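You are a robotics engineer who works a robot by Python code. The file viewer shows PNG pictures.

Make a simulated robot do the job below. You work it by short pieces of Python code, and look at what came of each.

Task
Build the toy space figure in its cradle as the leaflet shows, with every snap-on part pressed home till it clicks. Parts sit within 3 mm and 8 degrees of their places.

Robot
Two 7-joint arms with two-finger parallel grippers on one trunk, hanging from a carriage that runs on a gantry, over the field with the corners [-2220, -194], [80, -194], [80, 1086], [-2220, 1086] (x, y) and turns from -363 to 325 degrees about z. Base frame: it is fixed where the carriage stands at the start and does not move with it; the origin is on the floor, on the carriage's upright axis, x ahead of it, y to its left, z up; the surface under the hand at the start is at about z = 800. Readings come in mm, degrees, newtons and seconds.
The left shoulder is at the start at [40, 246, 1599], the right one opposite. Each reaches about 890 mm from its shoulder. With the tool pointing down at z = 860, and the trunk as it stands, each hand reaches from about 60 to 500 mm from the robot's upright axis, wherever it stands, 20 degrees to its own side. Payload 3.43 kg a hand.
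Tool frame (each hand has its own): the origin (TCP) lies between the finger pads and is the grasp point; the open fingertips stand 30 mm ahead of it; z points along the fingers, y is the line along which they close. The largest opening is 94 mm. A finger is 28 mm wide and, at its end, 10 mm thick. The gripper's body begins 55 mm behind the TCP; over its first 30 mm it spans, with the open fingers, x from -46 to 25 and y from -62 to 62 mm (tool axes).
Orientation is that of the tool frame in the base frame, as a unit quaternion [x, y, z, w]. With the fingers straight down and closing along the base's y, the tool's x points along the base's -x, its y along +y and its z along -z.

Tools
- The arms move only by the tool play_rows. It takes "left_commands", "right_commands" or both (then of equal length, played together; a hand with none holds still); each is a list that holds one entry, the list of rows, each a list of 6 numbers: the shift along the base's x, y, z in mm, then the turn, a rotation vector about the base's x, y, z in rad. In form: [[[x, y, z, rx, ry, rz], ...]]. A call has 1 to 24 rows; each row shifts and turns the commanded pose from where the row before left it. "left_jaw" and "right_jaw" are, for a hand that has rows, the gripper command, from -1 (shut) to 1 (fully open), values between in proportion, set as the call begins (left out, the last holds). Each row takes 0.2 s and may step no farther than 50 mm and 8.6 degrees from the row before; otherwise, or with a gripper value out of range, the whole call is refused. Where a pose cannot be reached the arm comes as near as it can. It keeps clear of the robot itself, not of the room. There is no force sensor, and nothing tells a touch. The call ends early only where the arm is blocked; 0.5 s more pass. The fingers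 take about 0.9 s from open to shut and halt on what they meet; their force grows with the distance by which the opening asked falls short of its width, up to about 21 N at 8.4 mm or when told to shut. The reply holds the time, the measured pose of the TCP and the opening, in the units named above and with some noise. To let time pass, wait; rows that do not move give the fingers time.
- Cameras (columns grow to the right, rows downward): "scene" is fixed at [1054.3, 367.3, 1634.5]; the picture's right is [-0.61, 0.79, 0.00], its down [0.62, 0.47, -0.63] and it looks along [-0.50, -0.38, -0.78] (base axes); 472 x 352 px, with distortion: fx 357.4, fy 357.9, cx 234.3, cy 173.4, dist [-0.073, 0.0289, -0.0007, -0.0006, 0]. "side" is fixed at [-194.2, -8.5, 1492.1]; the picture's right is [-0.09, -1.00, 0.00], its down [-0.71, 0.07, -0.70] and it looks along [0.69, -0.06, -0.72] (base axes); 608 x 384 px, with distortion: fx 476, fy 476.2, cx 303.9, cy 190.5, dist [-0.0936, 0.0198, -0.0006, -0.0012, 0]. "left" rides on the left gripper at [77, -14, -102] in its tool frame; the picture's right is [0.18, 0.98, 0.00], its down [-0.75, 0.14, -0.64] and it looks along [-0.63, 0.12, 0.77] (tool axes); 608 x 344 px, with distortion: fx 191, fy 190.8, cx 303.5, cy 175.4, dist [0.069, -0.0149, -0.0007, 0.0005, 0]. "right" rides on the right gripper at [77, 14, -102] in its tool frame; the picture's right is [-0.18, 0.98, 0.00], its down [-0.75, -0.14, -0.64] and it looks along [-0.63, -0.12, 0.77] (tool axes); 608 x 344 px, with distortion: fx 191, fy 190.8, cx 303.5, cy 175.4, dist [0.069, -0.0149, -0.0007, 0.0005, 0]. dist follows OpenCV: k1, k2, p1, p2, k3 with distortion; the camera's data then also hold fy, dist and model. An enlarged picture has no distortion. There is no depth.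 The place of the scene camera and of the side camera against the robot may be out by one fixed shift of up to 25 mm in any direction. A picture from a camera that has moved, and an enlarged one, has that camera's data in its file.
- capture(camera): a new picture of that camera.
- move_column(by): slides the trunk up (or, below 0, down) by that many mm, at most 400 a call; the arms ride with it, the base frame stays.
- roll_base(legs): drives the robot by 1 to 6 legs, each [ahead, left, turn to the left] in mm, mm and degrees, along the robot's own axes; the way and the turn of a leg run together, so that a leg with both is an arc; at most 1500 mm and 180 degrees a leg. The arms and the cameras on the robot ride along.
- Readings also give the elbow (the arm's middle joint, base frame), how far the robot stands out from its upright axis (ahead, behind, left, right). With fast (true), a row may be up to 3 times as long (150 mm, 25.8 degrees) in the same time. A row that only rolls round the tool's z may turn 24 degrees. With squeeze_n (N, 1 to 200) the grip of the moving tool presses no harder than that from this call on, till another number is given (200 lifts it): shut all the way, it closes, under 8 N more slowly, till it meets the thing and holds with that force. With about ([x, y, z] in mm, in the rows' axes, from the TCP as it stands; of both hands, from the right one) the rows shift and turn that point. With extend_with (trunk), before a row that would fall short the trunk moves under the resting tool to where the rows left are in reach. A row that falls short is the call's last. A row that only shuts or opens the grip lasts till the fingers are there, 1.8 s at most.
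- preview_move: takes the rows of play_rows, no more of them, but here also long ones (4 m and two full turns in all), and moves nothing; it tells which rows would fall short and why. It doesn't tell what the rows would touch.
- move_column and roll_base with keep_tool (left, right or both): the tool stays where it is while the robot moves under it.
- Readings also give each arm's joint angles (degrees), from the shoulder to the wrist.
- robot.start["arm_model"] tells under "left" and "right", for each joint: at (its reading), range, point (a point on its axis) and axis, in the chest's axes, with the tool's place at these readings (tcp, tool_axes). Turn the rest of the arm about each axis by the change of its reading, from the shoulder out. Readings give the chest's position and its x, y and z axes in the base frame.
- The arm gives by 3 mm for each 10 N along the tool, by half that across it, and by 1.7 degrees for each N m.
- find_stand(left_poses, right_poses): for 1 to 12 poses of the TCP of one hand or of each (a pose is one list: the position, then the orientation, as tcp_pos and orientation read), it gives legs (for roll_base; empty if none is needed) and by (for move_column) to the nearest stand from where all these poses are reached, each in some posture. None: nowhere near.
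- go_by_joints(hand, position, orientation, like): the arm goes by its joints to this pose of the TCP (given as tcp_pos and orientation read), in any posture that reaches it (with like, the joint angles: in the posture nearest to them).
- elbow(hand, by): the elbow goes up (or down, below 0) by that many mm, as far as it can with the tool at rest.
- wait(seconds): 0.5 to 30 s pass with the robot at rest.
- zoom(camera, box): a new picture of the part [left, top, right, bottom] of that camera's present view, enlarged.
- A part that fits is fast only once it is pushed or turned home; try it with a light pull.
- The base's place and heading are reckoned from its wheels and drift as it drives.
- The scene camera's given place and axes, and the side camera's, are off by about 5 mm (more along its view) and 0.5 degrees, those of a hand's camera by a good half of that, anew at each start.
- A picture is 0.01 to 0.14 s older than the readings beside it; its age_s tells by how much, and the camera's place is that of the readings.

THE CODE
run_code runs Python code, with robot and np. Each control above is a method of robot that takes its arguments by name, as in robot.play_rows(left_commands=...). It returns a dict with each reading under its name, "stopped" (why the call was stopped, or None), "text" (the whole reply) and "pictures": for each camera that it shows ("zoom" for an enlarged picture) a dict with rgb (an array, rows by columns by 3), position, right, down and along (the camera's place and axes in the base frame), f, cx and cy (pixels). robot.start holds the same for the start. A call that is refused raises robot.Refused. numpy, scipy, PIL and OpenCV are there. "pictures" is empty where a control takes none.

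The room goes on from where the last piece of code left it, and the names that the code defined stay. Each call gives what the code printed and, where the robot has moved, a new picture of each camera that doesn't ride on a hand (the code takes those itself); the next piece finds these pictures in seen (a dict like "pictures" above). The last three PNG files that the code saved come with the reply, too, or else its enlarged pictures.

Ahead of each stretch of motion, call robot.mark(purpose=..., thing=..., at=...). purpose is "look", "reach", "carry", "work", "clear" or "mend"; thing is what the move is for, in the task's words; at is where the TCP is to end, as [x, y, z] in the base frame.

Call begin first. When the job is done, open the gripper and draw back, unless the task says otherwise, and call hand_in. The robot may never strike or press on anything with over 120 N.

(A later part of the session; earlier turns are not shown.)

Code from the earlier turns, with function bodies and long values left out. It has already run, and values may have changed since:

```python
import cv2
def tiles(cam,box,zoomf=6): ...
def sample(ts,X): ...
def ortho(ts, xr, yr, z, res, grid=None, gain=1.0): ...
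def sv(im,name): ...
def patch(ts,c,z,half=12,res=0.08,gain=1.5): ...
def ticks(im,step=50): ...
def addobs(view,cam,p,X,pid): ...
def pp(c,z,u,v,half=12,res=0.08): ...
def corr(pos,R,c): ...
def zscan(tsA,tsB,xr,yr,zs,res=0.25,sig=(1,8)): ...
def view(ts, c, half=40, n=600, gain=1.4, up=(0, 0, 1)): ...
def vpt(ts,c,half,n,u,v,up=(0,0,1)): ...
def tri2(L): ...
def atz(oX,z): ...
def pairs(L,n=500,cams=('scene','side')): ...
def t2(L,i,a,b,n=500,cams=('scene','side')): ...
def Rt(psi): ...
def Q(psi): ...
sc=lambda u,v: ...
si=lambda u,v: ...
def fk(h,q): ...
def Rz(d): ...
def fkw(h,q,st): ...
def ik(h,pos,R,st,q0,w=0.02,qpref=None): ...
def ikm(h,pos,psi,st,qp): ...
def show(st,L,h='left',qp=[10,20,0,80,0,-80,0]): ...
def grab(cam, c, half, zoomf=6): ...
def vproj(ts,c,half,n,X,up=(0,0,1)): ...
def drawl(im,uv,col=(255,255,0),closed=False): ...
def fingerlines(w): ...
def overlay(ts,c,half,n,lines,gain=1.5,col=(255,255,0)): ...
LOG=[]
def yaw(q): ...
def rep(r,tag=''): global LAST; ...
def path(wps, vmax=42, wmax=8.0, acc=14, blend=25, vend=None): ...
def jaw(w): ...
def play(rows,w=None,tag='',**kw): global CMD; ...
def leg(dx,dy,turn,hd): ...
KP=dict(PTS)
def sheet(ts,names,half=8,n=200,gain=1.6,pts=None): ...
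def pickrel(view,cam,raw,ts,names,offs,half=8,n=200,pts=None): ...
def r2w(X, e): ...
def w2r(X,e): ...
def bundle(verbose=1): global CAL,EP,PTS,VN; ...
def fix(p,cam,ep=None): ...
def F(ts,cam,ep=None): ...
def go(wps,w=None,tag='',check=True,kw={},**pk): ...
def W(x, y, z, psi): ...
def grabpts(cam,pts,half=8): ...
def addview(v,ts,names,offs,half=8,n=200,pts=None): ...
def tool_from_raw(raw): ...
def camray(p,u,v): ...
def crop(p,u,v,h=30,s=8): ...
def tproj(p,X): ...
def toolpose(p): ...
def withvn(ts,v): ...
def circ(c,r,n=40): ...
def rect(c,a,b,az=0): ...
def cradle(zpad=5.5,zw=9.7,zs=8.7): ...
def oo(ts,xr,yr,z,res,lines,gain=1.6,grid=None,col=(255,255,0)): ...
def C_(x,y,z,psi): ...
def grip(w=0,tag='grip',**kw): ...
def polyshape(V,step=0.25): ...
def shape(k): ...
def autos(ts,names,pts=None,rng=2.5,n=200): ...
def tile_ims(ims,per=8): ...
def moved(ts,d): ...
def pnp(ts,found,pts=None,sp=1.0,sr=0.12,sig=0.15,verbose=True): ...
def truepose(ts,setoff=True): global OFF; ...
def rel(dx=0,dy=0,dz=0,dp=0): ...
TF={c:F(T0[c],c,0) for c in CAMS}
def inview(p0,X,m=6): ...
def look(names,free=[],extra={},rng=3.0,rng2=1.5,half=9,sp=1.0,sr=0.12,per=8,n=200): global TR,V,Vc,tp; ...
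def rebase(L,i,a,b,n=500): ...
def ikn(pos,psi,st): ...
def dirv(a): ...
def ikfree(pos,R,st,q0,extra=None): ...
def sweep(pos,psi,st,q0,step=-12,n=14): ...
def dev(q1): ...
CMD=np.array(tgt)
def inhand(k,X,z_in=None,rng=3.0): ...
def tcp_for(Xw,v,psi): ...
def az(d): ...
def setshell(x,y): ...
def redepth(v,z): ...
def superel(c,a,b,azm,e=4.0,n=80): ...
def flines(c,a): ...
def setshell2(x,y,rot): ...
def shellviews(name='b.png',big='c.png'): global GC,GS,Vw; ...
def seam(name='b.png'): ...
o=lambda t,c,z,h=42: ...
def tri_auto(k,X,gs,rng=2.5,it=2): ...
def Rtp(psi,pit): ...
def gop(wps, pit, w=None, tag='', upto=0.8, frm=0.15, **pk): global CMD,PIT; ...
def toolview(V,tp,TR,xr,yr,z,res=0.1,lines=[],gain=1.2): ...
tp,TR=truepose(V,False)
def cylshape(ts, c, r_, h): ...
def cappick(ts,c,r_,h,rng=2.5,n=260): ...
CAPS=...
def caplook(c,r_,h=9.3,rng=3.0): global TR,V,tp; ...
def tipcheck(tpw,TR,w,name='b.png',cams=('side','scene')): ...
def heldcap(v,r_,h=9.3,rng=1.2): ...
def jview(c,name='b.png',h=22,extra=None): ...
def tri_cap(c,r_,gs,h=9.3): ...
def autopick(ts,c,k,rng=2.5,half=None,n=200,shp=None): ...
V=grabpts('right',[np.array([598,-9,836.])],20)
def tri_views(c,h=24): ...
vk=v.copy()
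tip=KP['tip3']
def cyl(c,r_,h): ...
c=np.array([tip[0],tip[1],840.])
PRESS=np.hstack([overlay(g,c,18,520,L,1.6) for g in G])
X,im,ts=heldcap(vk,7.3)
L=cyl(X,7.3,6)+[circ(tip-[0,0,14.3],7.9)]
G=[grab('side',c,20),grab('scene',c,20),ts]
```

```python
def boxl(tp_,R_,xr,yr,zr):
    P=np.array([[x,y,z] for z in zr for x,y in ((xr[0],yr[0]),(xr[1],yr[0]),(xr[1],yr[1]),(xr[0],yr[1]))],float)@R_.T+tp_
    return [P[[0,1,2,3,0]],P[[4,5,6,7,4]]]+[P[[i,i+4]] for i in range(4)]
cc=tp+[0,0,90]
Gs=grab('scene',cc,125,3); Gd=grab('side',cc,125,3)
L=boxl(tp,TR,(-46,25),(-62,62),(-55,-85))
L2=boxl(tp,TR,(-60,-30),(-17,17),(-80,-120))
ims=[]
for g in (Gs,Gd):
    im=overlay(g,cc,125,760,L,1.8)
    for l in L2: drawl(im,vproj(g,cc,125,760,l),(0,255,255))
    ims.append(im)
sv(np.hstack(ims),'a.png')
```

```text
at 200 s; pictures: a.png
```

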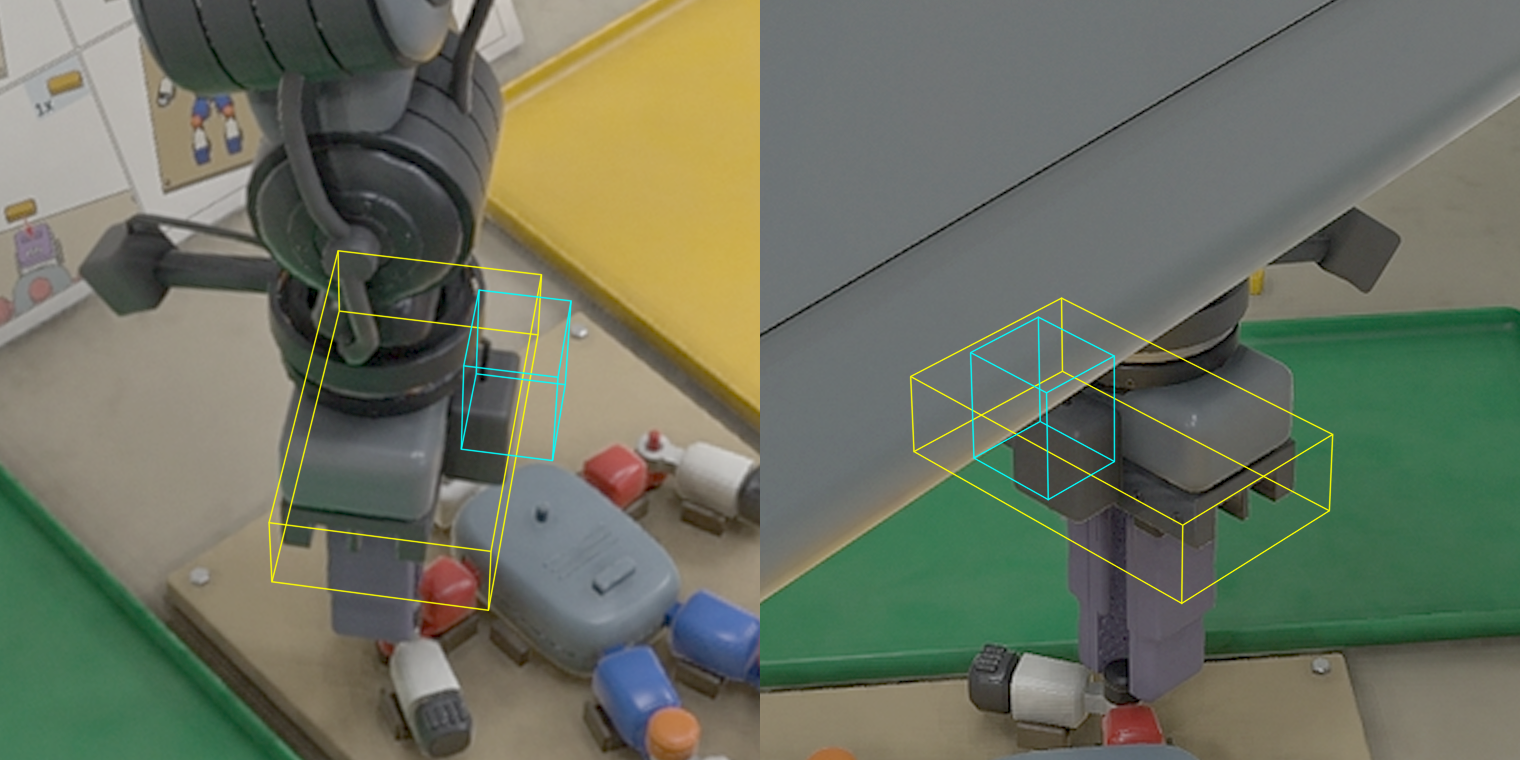

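```python
robot.mark(purpose='clear',thing='black cap',at=[639.5,-118,902])
play([[0.2,-0.2,-1.5,0,0,0],[0,0,-1.4,0,0,0]],tag='down')
grip(26,'open')
OFF=np.array([-0.7,-1.0,0.3,-0.1])
kB=np.array(CAPS['kB'][0]); psi=180
T=tcp_for(kB,np.array([-7,0,35.5]),psi); print(T)
robot.mark(purpose='reach',thing='black cap',at=[float(x) for x in T])
wps=[rel(dz=36),C_(312,-305,900,184),C_(T[0],T[1],T[2]+17,psi)]
rows=path(wps,blend=22); print(len(rows))
go(wps,tag='hover kB',blend=22)
X,v,im=caplook(kB,7.3)
sv(np.hstack([im,view(V,kB+[0,0,5],25,300,1.6)]),'a.png')
```

```text
down t 201.0 stop None tcp [639.6, -118.3, 870.2] psi -50.31 tilt [-0.1   0.05] w 13.5 | cmd [ 639.41 -119.33  868.54  309.7 ] 
    q [6.9, 63.2, -47.9, 77.8, -46.2, -18.3, -0.8] elb [516.8, -292.7, 1329.0] chest [78.0, 29.1, 1499.5] hd 45.3 L [356.4, 399.7, 968.7]
open t 201.8 stop None tcp [639.7, -118.2, 870.4] psi -50.31 tilt [-0.1   0.05] w 25.8 | cmd [ 639.41 -119.33  868.54  309.7 ] 
    q [6.9, 63.2, -47.9, 77.8, -46.2, -18.3, -0.8] elb [516.8, -292.7, 1329.0] chest [78.1, 29.1, 1499.5] hd 45.3 L [356.5, 399.7, 968.7]
[ 303.6  -376.25  836.3 ]
21
hover kB t 206.4 stop None tcp [303.0, -378.1, 853.2] psi -179.77 tilt [-0.23 -0.  ] w 25.8 | cmd [ 302.9  -377.25  853.6   179.9 ] 
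    q [-50.2, 66.5, -55.6, 92.6, 18.2, -17.2, 115.8] elb [413.2, -403.3, 1383.5] chest [78.1, 29.1, 1499.5] hd 45.3 L [356.5, 399.7, 968.7]
true tcp [ 303.3  -379.86  853.09] psi 180.25 tilt [-0.28  0.05] OFF [-0.4   2.61  0.51 -0.35]
zt 853.20 seen at [ 0.06 -1.    0.  ] in hand [-7.64  2.53 52.37]
at 206 s; pictures: scene, side, a.png
```

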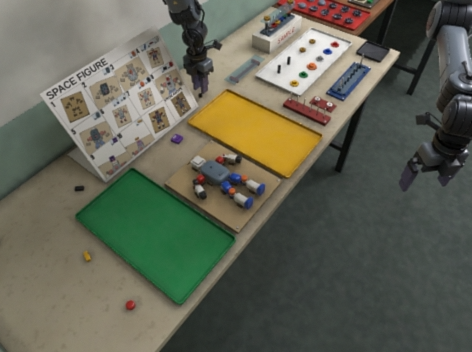

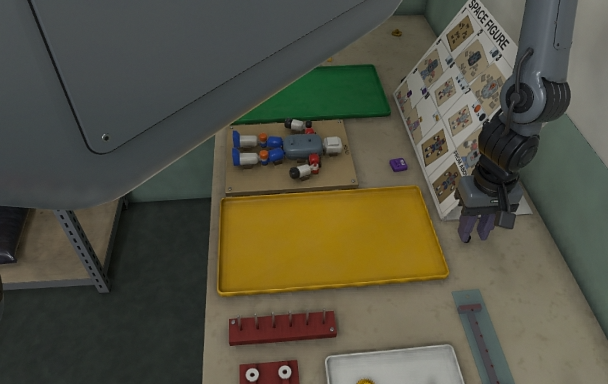

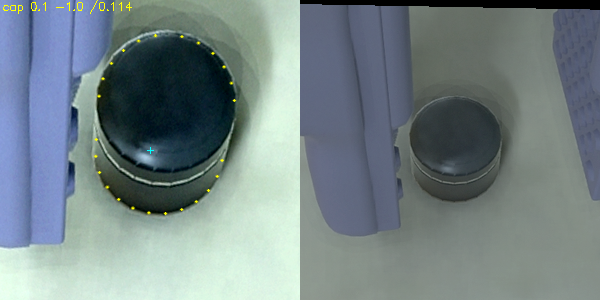

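```python
d=TR@np.array([v[0]+7.3,v[1],0])
go([[CMD[0]+0.7*d[0],CMD[1]+0.7*d[1],836.3+0.1,CMD[3]]],tag='down',acc=8)
grip(0,'grip')
X,v,im=caplook(kB+[0,-0.5,0],7.3)
vk=v.copy()
ims=[view(grab(k,kB+[0,0,8],24),kB+[0,0,8],22,300,1.7) for k in('side','scene')]
sv(np.hstack([im]+ims),'a.png')
```

```text
down t 207.2 stop None tcp [302.6, -375.3, 836.4] psi -179.77 tilt [-0.23 -0.12] w 25.8 | cmd [ 303.13 -375.48  836.4   179.9 ] 
    q [-48.2, 63.8, -55.2, 89.4, 16.2, -16.6, 115.1] elb [404.9, -402.8, 1369.8] chest [78.1, 29.1, 1499.5] hd 45.3 L [356.5, 399.8, 968.7]
grip t 208.0 stop None tcp [302.4, -375.3, 836.4] psi -179.77 tilt [-0.23 -0.12] w 13.9 | cmd [ 303.13 -375.48  836.4   179.9 ] 
    q [-48.2, 63.8, -55.3, 89.4, 16.2, -16.6, 115.1] elb [404.9, -402.8, 1369.8] chest [78.1, 29.1, 1499.5] hd 45.3 L [356.5, 399.7, 968.6]
true tcp [ 302.5  -376.12  837.11] psi 180.23 tilt [-0.22 -0.08] OFF [ 0.63  0.64 -0.71 -0.33]
zt 836.54 seen at [-0.5  0.9  0. ] in hand [-7.75  0.29 35.71]
at 208 s; pictures: scene, side, a.png
```

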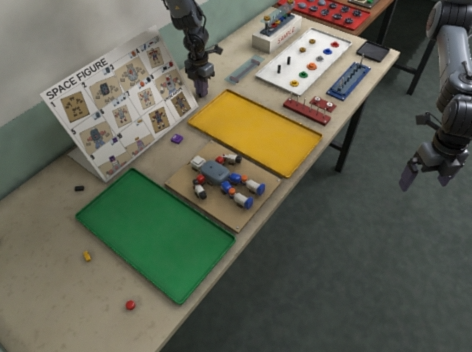

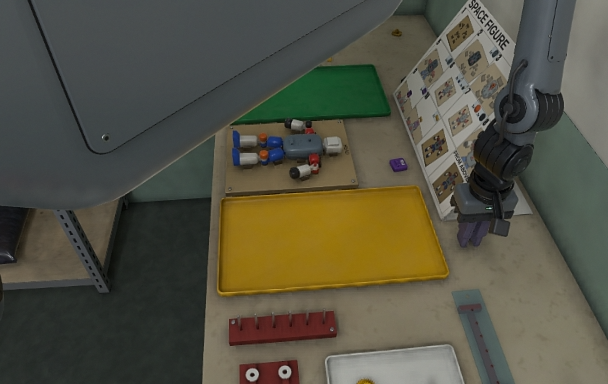

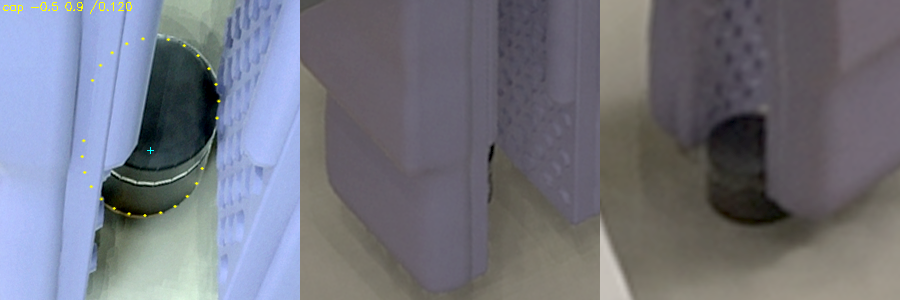

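```python
tip=KP['tip2'].copy()
GS,GC=grab('side',tip,16),grab('scene',tip,16)
Xt,e=tri_auto('tip',tip,(GS,GC),1.5); print('tip2 now',Xt.round(2),e)
a=np.hstack([autopick(g,Xt,'tip',1.5)[2] for g in (GS,GC)]); sv(a,'c.png')
if np.linalg.norm(Xt-tip)<2: tip[:2]=Xt[:2]
psi=230; OFF=np.array([-0.6,-0.9,0.2,-0.2])
T=tcp_for([tip[0],tip[1],842.5],vk,psi); print(T)
robot.mark(purpose='carry',thing='black cap',at=[float(T[0]),float(T[1]),868.4])
go([rel(dz=28,dy=8),C_(322,-305,888,184),C_(T[0]-5,T[1]-5,T[2]+14,psi),C_(*T,psi)],tag='hover tip2',blend=14,vend=9)
f1,f2=look(['screw3','screw1','screw0'],sp=1.0,sr=0.08)
X,im,ts=heldcap(vk,7.3)
c=np.array([tip[0],tip[1],840.])
L=cyl(X,7.3,6)+[circ(tip-[0,0,6.5],2.35),circ(tip-[0,0,6.5],6.45)]
G=[grab('side',c,20),grab('scene',c,20),ts]
sv(np.hstack([overlay(g,c,18,520,L,1.6) for g in G]),'b.png')
```

```text
tip2 now [ 504.77 -112.6   838.76] [0.1, 0.1]
[ 500.01063594 -118.71967427  878.20523206]
hover tip2 t 210.9 stop None tcp [500.6, -119.4, 878.0] psi -130.10 tilt [0. 0.] w 14.2 | cmd [ 499.41 -119.62  878.41  229.8 ] 
    q [-13.6, 66.2, -42.0, 101.7, -36.7, -32.8, 87.0] elb [484.2, -336.2, 1342.8] chest [78.1, 29.1, 1499.5] hd 45.3 L [356.5, 399.7, 968.6]
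true tcp [ 499.6  -120.86  878.08] psi 230.07 tilt [ 0.12 -0.06] OFF [-0.19  1.24  0.33 -0.27]
pnp shift [ 0.24  3.94 -0.17] turn [-0.53 -0.03 -0.04] res {'screw3': 0.29, 'screw1': 0.77, 'screw0': 0.24}
true tcp [ 499.93 -117.91  877.5 ] psi 230.02 tilt [ 0.15 -0.59] OFF [-0.52 -1.71  0.91 -0.22]
cap world [ 504.9  -112.33  841.74] in hand [-7.69  0.08 35.71]
at 211 s; pictures: scene, side, c.png, a.png, b.png
```

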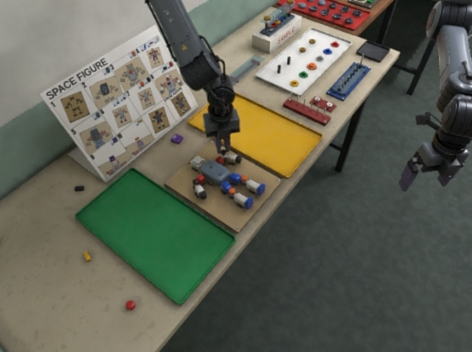

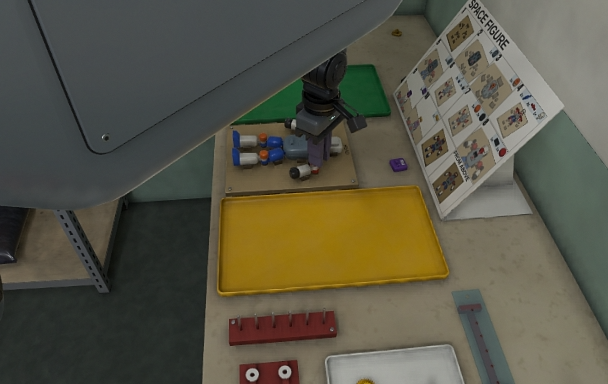

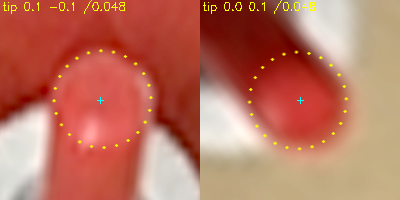

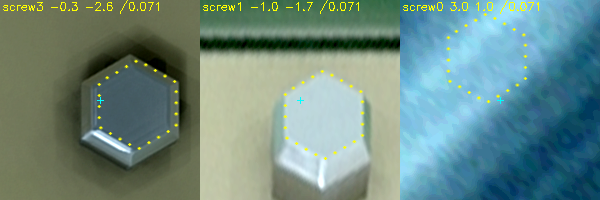

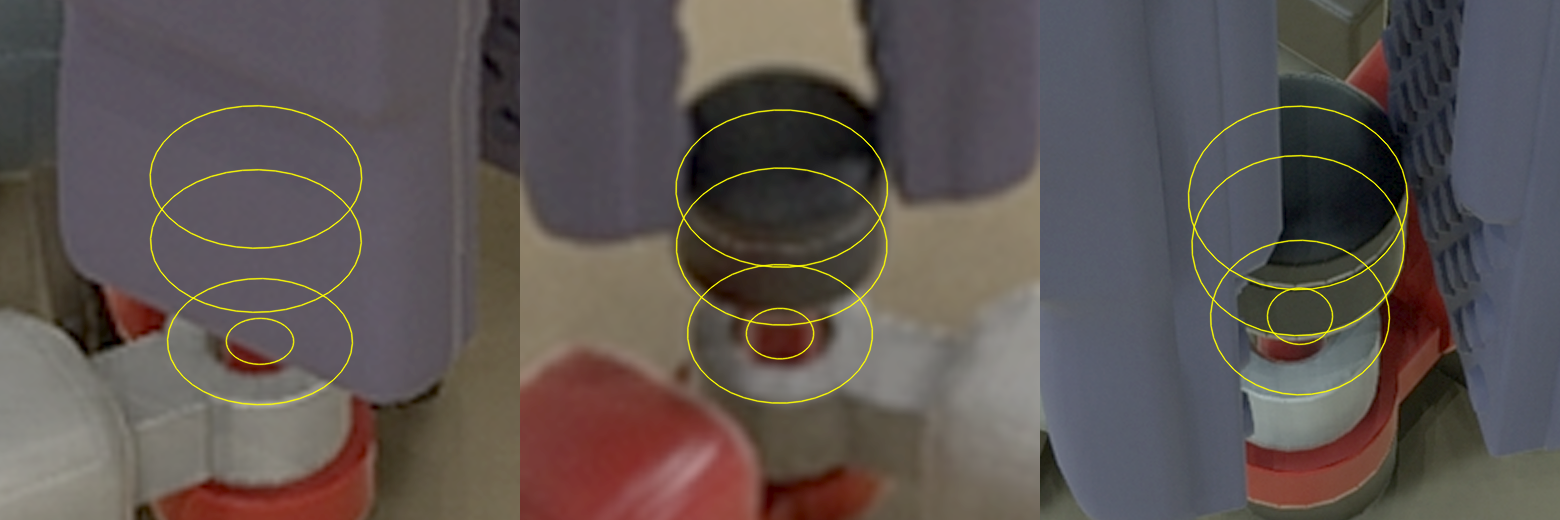

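```python
play([[-0.2,0.1,-1.5,0,0,0],[0,0,-1.5,0,0,0]],tag='corr')
f1,f2=look(['screw3','screw1'],sp=1.0,sr=0.08)
X,im,ts=heldcap(vk,7.3)
L=cyl(X,7.3,6)+[circ(tip-[0,0,6.5],2.35),circ(tip-[0,0,6.5],6.45)]
G=[grab('side',c,20),grab('scene',c,20),ts]
sv(np.hstack([overlay(g,c,18,520,L,1.6) for g in G]),'b.png')
```

```text
corr t 211.5 stop None tcp [499.0, -118.7, 874.7] psi -130.10 tilt [0. 0.] w 14.2 | cmd [ 499.21 -119.52  875.41  229.8 ] 
    q [-13.5, 65.7, -42.2, 101.0, -36.4, -32.7, 86.5] elb [482.6, -337.9, 1340.1] chest [78.0, 29.1, 1499.5] hd 45.3 L [356.4, 399.7, 968.6]
true tcp [ 499.94 -120.66  875.55] psi 229.95 tilt [ 0.08 -0.04] OFF [-0.73  1.14 -0.15 -0.15]
pnp shift [ 0.12  2.16 -0.19] turn [ 0.03 -0.02 -0.14] res {'screw3': 0.14, 'screw1': 0.1}
true tcp [ 500.2 -118.6  875.4] psi 229.81 tilt [ 0.1  -0.02] OFF [-0.99 -0.92  0.01 -0.01]
cap world [ 505.1  -112.69  839.7 ] in hand [-7.65  0.13 35.7 ]
at 212 s; pictures: scene, side, a.png, b.png
```

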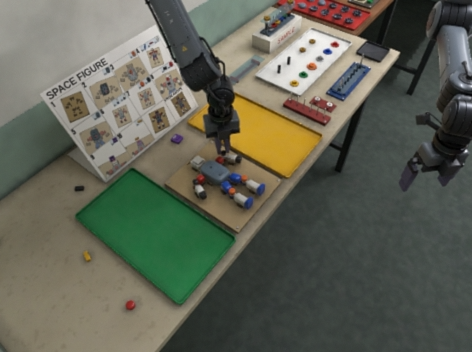

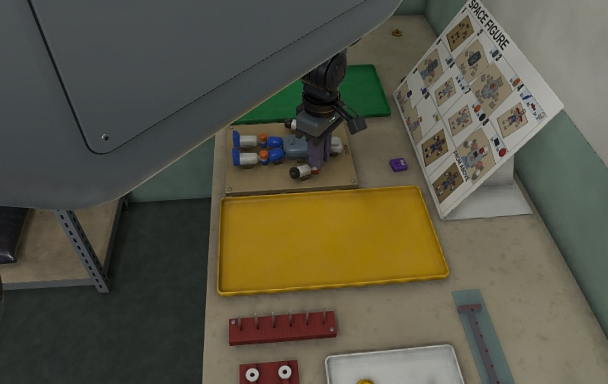

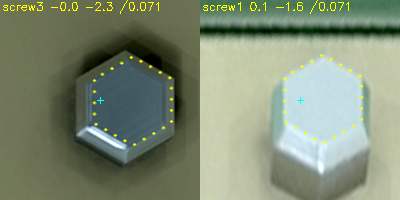

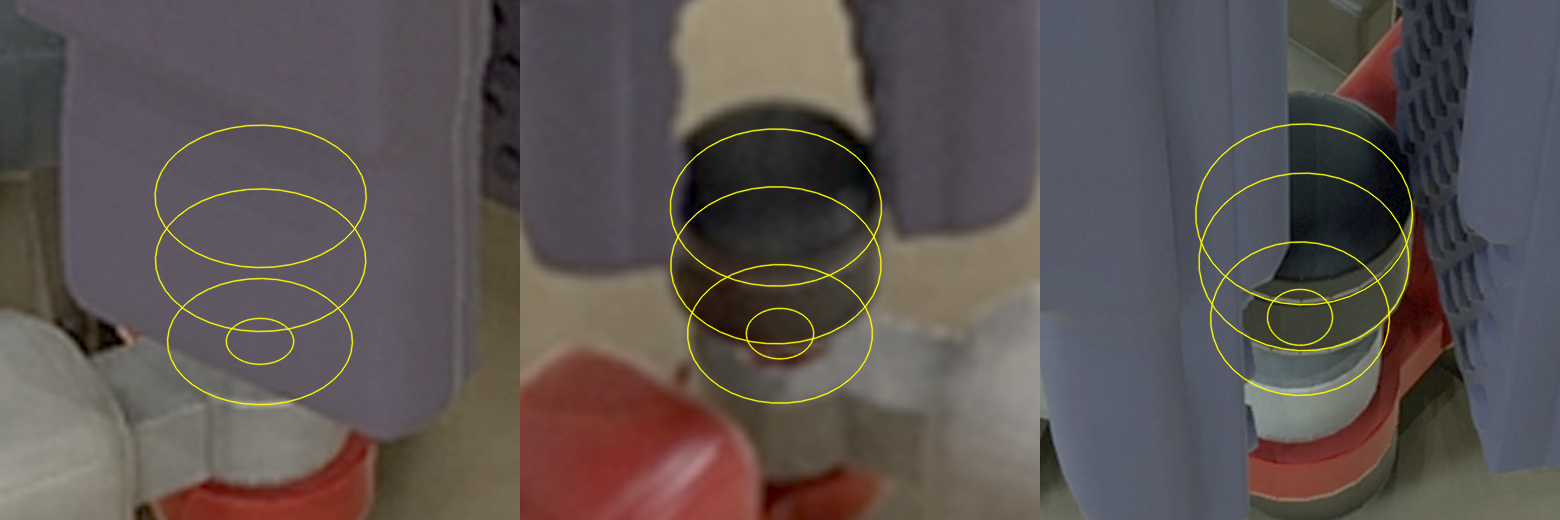

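```python
play([[-0.1,0,-1.7,0,0,0],[0,0,-1.8,0,0,0],[0,0,-1.8,0,0,0],[0,0,-1.6,0,0,0]],tag='seat')
f1,f2=look(['screw3','screw1'],sp=1.0,sr=0.08)
X,im,ts=heldcap(vk,7.3)
if X[2]<834.6:
    robot.mark(purpose='work',thing='black cap (press home)',at=[500,-118.6,868.4])
    play([[0,0,-2,0,0,0],[0,0,-2,0,0,0],[0,0,-2,0,0,0],[0,0,0,0,0,0]],tag='press')
    f1,f2=look(['screw3','screw1'],sp=1.0,sr=0.08)
    X,im,ts=heldcap(vk,7.3)
L=cyl(X,7.3,6)+[circ(tip-[0,0,14.3],7.9)]
G=[grab('side',c,20),grab('scene',c,20),ts]
PRESS=np.hstack([overlay(g,c,18,520,L,1.6) for g in G]); sv(PRESS,'b.png')
```

```text
seat t 212.7 stop None tcp [499.8, -119.2, 869.0] psi -130.10 tilt [0.1  0.05] w 14.2 | cmd [ 499.11 -119.52  868.51  229.8 ] 
    q [-13.3, 64.8, -42.5, 99.7, -35.7, -32.5, 85.4] elb [479.2, -338.2, 1332.5] chest [78.0, 29.1, 1499.6] hd 45.3 L [356.5, 399.7, 968.6]
true tcp [ 499.68 -120.23  869.59] psi 229.98 tilt [0.07 0.02] OFF [-0.57  0.71 -1.08 -0.18]
pnp shift [ 0.1   1.63 -0.51] turn [ 0.02 -0.01 -0.15] res {'screw3': 0.13, 'screw1': 0.11}
true tcp [ 499.92 -118.73  869.11] psi 229.82 tilt [0.07 0.04] OFF [-0.81 -0.79 -0.6  -0.02]
cap world [ 504.79 -112.82  833.41] in hand [-7.6   0.11 35.7 ]
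press t 213.5 stop None tcp [500.0, -119.0, 868.7] psi -129.95 tilt [0.16 0.2 ] w 14.2 | cmd [ 499.11 -119.52  862.51  229.8 ] 
    q [-12.2, 65.2, -44.1, 99.8, -35.2, -32.3, 85.8] elb [483.6, -334.7, 1337.4] chest [78.3, 28.6, 1499.1] hd 45.3 L [357.2, 398.4, 968.9]
true tcp [ 500.37 -119.9   869.07] psi 229.96 tilt [0.22 0.16] OFF [-1.26  0.38 -6.57 -0.16]
pnp shift [-0.28  1.37 -0.57] turn [ 0.02  0.01 -0.07] res {'screw3': 0.09, 'screw1': 0.07}
true tcp [ 500.14 -118.57  868.51] psi 229.88 tilt [0.22 0.18] OFF [-1.03 -0.95 -6.   -0.08]
cap world [ 505.07 -112.61  832.84] in hand [-7.56  0.1  35.71]
at 214 s; pictures: scene, side, a.png, b.png
```

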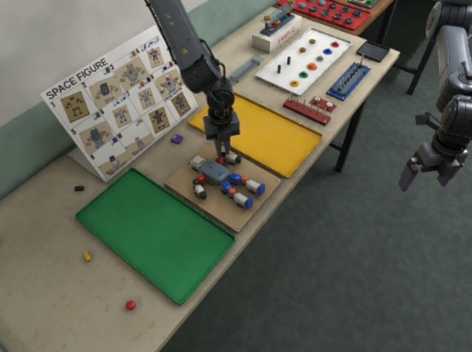

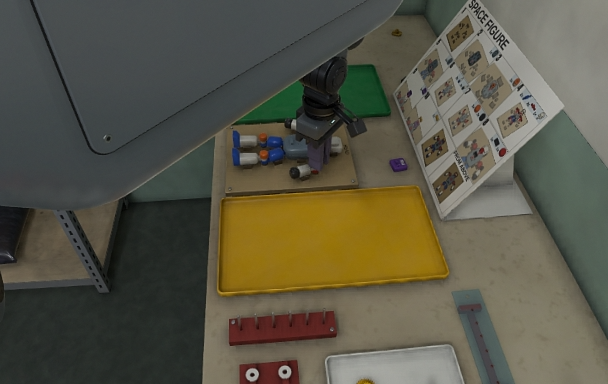

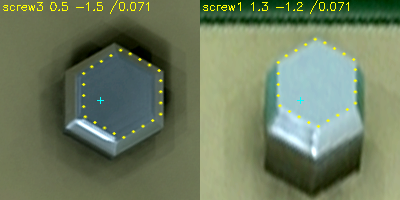

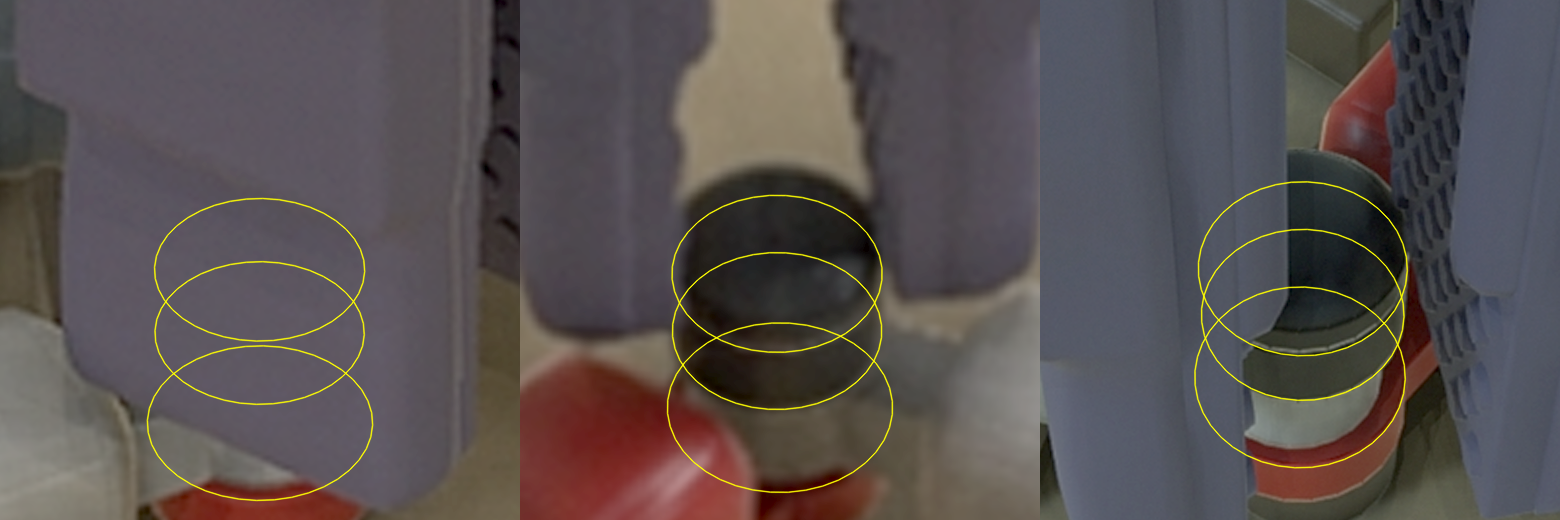

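```python
robot.mark(purpose='work',thing='black cap (light pull)',at=[500,-118.6,871])
play([[0,0,2.2,0,0,0]]*4,tag='pull')
f1,f2=look(['screw3','screw1'],sp=1.0,sr=0.08)
X,im,ts=heldcap(vk,7.3)
L=cyl(X,7.3,6)+[circ(tip-[0,0,14.3],7.9)]
G=[grab('side',c,20),grab('scene',c,20),ts]
sv(np.vstack([PRESS,np.hstack([overlay(g,c,18,520,L,1.6) for g in G])]),'b.png')
```

```text
pull t 214.9 stop None tcp [499.6, -119.6, 871.5] psi -130.20 tilt [ 0.05 -0.1 ] w 14.2 | cmd [ 499.11 -119.52  871.31  229.8 ] 
    q [-12.2, 65.6, -43.9, 100.3, -35.8, -32.4, 86.5] elb [486.5, -333.1, 1337.1] chest [76.8, 29.8, 1499.8] hd 45.3 L [357.5, 399.4, 967.6]
true tcp [ 500.08 -119.32  872.45] psi 229.92 tilt [ 0.04 -0.  ] OFF [-0.97 -0.2  -1.15 -0.12]
pnp shift [-0.09  1.26 -1.03] turn [ 0.02  0.01 -0.14] res {'screw3': 0.12, 'screw1': 0.11}
true tcp [ 500.09 -118.17  871.43] psi 229.78 tilt [0.03 0.02] OFF [-0.98 -1.35 -0.12  0.02]
cap world [ 504.94 -112.3   835.73] in hand [-7.59  0.1  35.7 ]
at 215 s; pictures: scene, side, a.png, b.png
```

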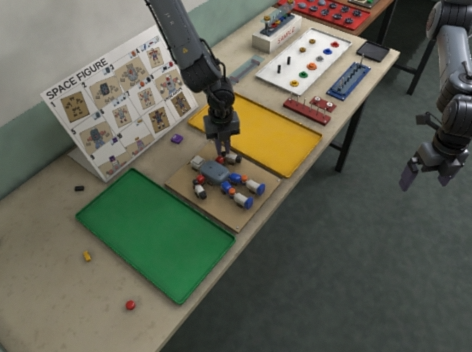

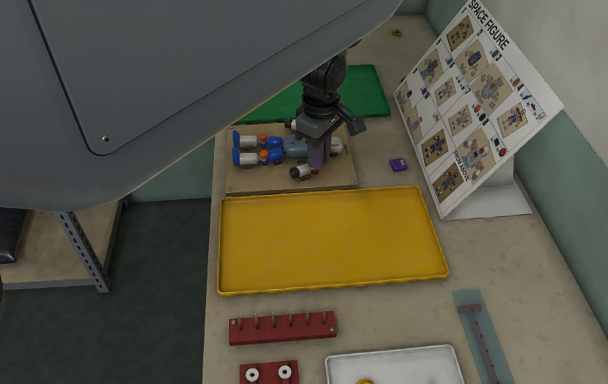

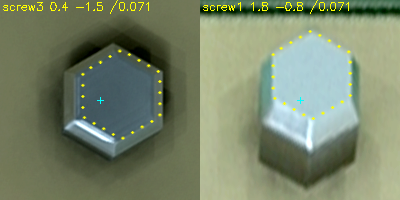

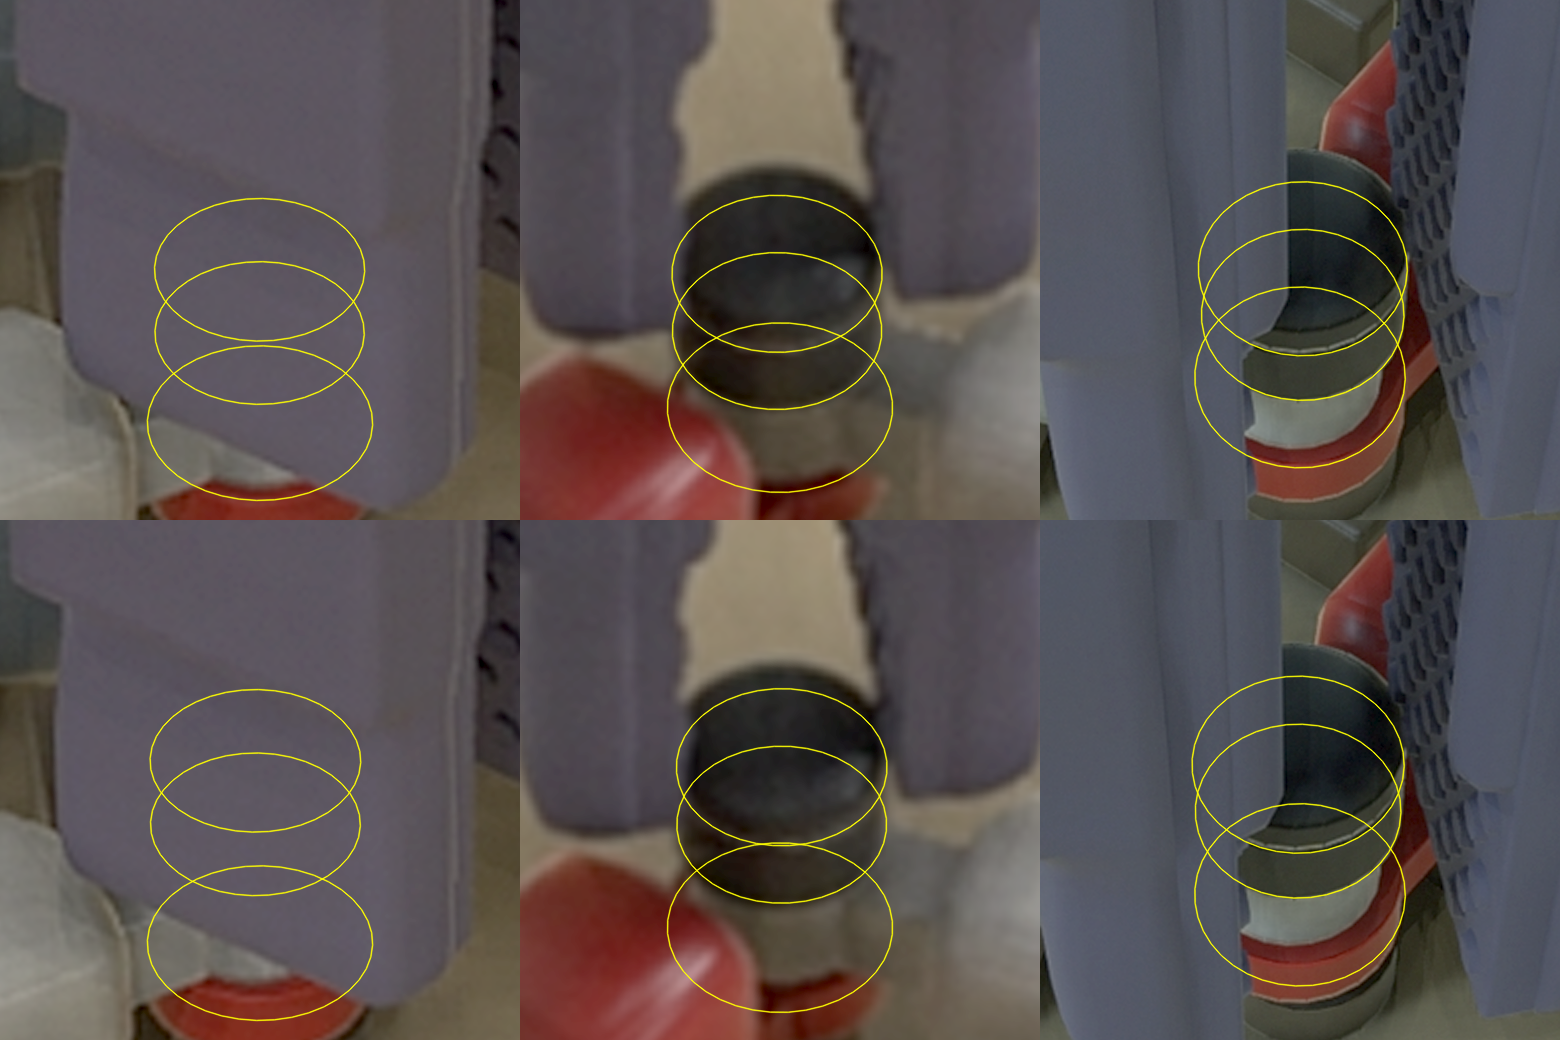

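```python
P4={'badge':[981,-13,805],'belt':[842,-387,805],'visor':[964,-194,805],'face':[521,-294,805]}
rows_=[]
for cam_ in ('scene','side'):
    ims=[]
    for k,c_ in P4.items():
        c_=np.array(c_,float)
        ims.append(view(grab(cam_,c_,30),c_,26,390,1.7))
    rows_.append(np.hstack(ims))
sv(np.vstack(rows_),'a.png')
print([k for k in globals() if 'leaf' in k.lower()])
import os; print([f for f in os.listdir('.') if not f[0].isdigit()])
```

```text
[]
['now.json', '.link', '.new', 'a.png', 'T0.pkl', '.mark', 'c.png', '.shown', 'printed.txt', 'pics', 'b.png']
at 215 s; pictures: a.png
```

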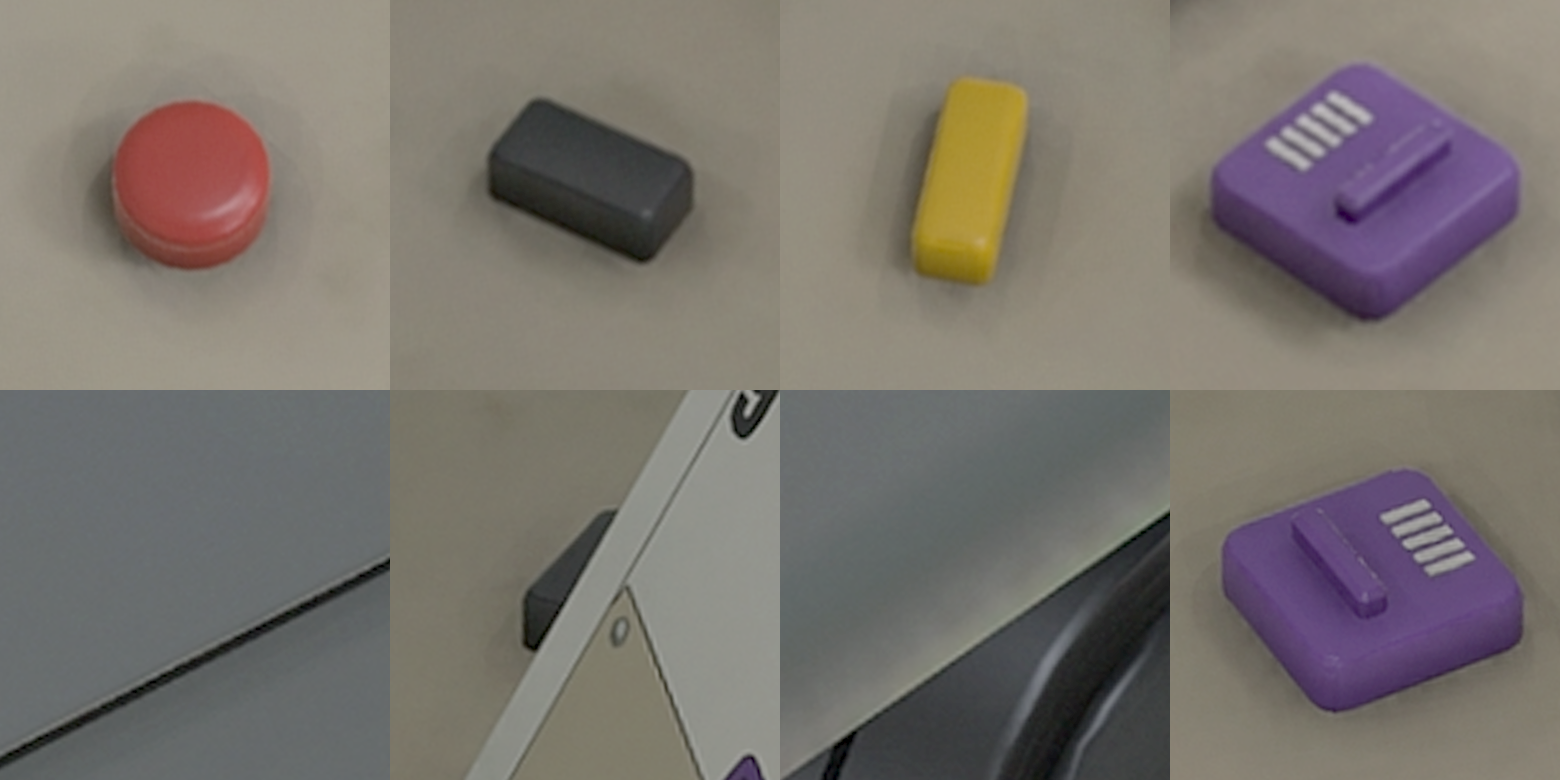

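```python
def leafimg(ts,u0,u1,v0,v1,res):
    # leaflet plane: u along -x from x=785, v up the slope
    us=np.arange(u0,u1,res); vs=np.arange(v1,v0,-res)
    o=np.array([785,-341,805.]); eu=np.array([-1,0,0.]); ev=np.array([0,-0.5,0.866])
    X=o+us[None,:,None]*eu+vs[:,None,None]*ev
    return (255*(sample(ts,X)/255.)**(1/1.3)).astype(np.uint8)
cL=np.array([572,-413,930.])
GL=grab('side',cL,230,5)
sv(leafimg(GL,0,425,0,290,0.28),'a.png')
```

```text
at 215 s; pictures: a.png
```

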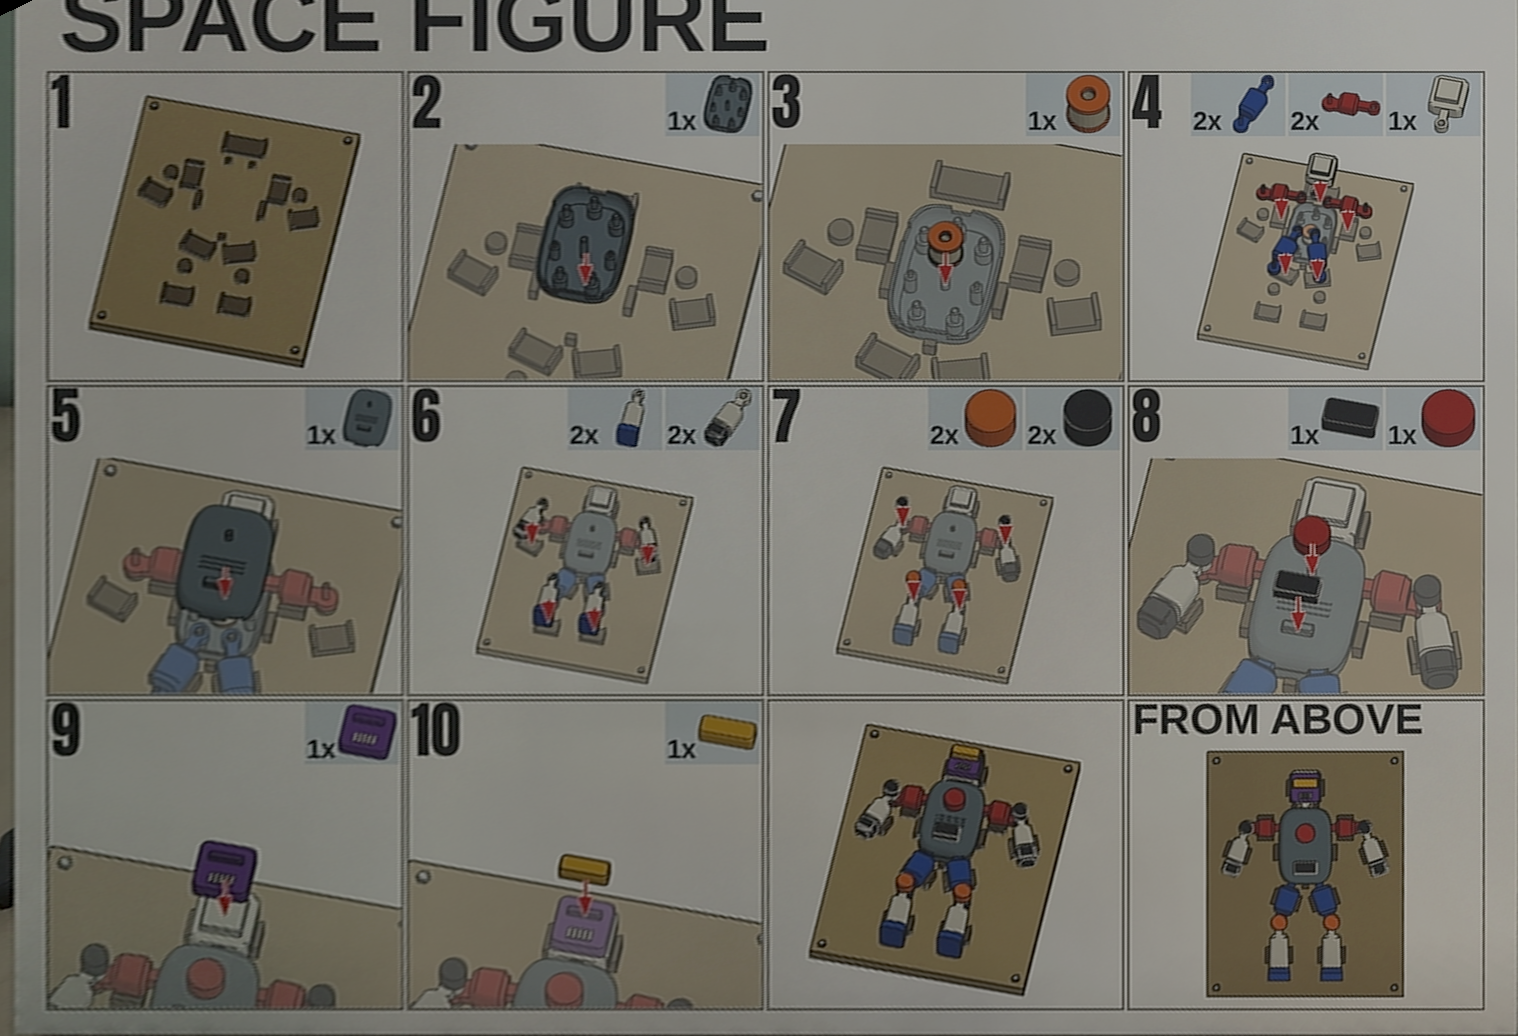

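```python
from scipy.optimize import minimize, least_squares
from scipy.spatial import ConvexHull
def rrect(a,b,r,n=7):
    P=[]
    for sx,sy,a0 in((1,1,0),(-1,1,90),(-1,-1,180),(1,-1,270)):
        for t in np.radians(a0+np.linspace(0,90,n)): P.append([sx*(a/2-r)+r*np.cos(t),sy*(b/2-r)+r*np.sin(t)])
    return np.array(P)
def solid(c,a,b,h,azd,r,bev=1.0):
    out=[]
    for z,i in ((0,0),(h-bev,0),(h-bev*0.3,bev*0.3),(h,bev)):
        P=rrect(a-2*i,b-2*i,max(r-i,0.1)); out.append(np.c_[P,np.full(len(P),z)]@Rz(azd).T+c)
    return out
def silh(ts,c0,half,n,S):
    uv=vproj(ts,c0,half,n,np.vstack(S)); return uv[ConvexHull(uv).vertices]
def segmask(im,kind):
    f=im.astype(float); R,G,B=f[...,0],f[...,1],f[...,2]
    if kind=='badge': s=(R-G)/(R+G+1)
    if kind=='visor': s=(R-B)/(R+B+1)
    if kind=='face': s=(B-G)/(B+G+1)
    if kind=='belt': s=-(R+G)/2
    return cv2.GaussianBlur(s,(0,0),1.5)
def outline(im,kind):
    s=segmask(im,kind); n=im.shape[0]
    bg=np.median(np.r_[s[:15].ravel(),s[-15:].ravel()]); fg=np.median(s[n//2-25:n//2+25,n//2-25:n//2+25])
    m=(s>(bg+fg)/2+(0.12*(fg-bg) if kind=='belt' else 0)).astype(np.uint8)
    cs,_=cv2.findContours(m,cv2.RETR_EXTERNAL,cv2.CHAIN_APPROX_NONE); cs=max(cs,key=cv2.contourArea)[:,0].astype(float)
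    return cs[::3]
def sdist(P,H):
    E=np.roll(H,-1,0)-H; N=np.stack([E[:,1],-E[:,0]],1); N/=np.linalg.norm(N,axis=1)[:,None]+1e-9
    if ((H.mean(0)-H)*N).sum(1).mean()>0: N=-N
    return ((P[:,None]-H[None])*N[None]).sum(-1).max(1)
def fitpart(kind,Gs,p0,fixed={},z=800.8,half=28,n=480):
    names=['x','y','a','b','h','az','r']; c0=np.array([p0['x'],p0['y'],z+4])
    IM=[view(g,c0,half,n,1.0) for g in Gs]; OL=[outline(im,kind) for im in IM]
    fr=[k for k in names if k not in fixed]
    def mk(v):
        p=dict(p0); p.update(fixed); p.update(zip(fr,v))
        if kind=='badge': p['b']=p['a']; p['r']=p['a']/2
        return p,solid(np.array([p['x'],p['y'],z]),p['a'],p['b'],p['h'],p['az'],p['r'],p0.get('bev',1.0))
    def res(v):
        p,S=mk(v); return np.concatenate([sdist(o,silh(g,c0,half,n,S)) for g,o in zip(Gs,OL)])*2*half/n
    s=least_squares(res,[p0[k] for k in fr],loss='soft_l1',f_scale=0.2,diff_step=None,x_scale=1.0)
    p,S=mk(s.x); print(kind,{k:round(float(v),2) for k,v in p.items()},'rms %.2f'%np.sqrt(np.mean(s.fun**2)))
    return p,[overlay(g,c0,half,380,[np.vstack([S[0],S[0][:1]]),np.vstack([S[3],S[3][:1]])],1.6) for g in Gs]
PP={}; ims=[]
g=lambda cam_,k: grab(cam_,np.array(P4[k],float),34)
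PP['badge'],im=fitpart('badge',[g('scene','badge')],dict(x=981,y=-13,a=21,b=21,h=9,az=0,r=10,bev=2),fixed=dict(b=21,az=0,r=10)); ims+=im
PP['belt'],im=fitpart('belt',[g('scene','belt')],dict(x=842,y=-387,a=26,b=13,h=8,az=138,r=2,bev=0.8)); ims+=im
PP['visor'],im=fitpart('visor',[g('scene','visor'),TF['side']],dict(x=964,y=-194,a=27,b=10,h=8,az=71,r=2,bev=0.8)); ims+=im
PP['face'],im=fitpart('face',[g('scene','face'),g('side','face')],dict(x=521,y=-294,a=32,b=30,h=9,az=-82,r=4,bev=1)); ims+=im
sv(tile_ims(ims,3),'a.png')
```

```text
badge {'x': 981.16, 'y': -14.39, 'a': 20.61, 'b': 20.61, 'h': 10.97, 'az': 0.0, 'r': 10.3, 'bev': 2.0} rms 0.11
belt {'x': 840.54, 'y': -389.86, 'a': 25.86, 'b': 14.37, 'h': 7.43, 'az': 133.96, 'r': 2.56, 'bev': 0.8} rms 0.09
visor {'x': 964.47, 'y': -196.43, 'a': 27.45, 'b': 10.83, 'h': 8.28, 'az': 70.7, 'r': 2.44, 'bev': 0.8} rms 0.12
face {'x': 520.2, 'y': -294.75, 'a': 31.26, 'b': 31.14, 'h': 8.52, 'az': -81.52, 'r': 3.87, 'bev': 1.0} rms 0.08
at 215 s; pictures: a.png
```

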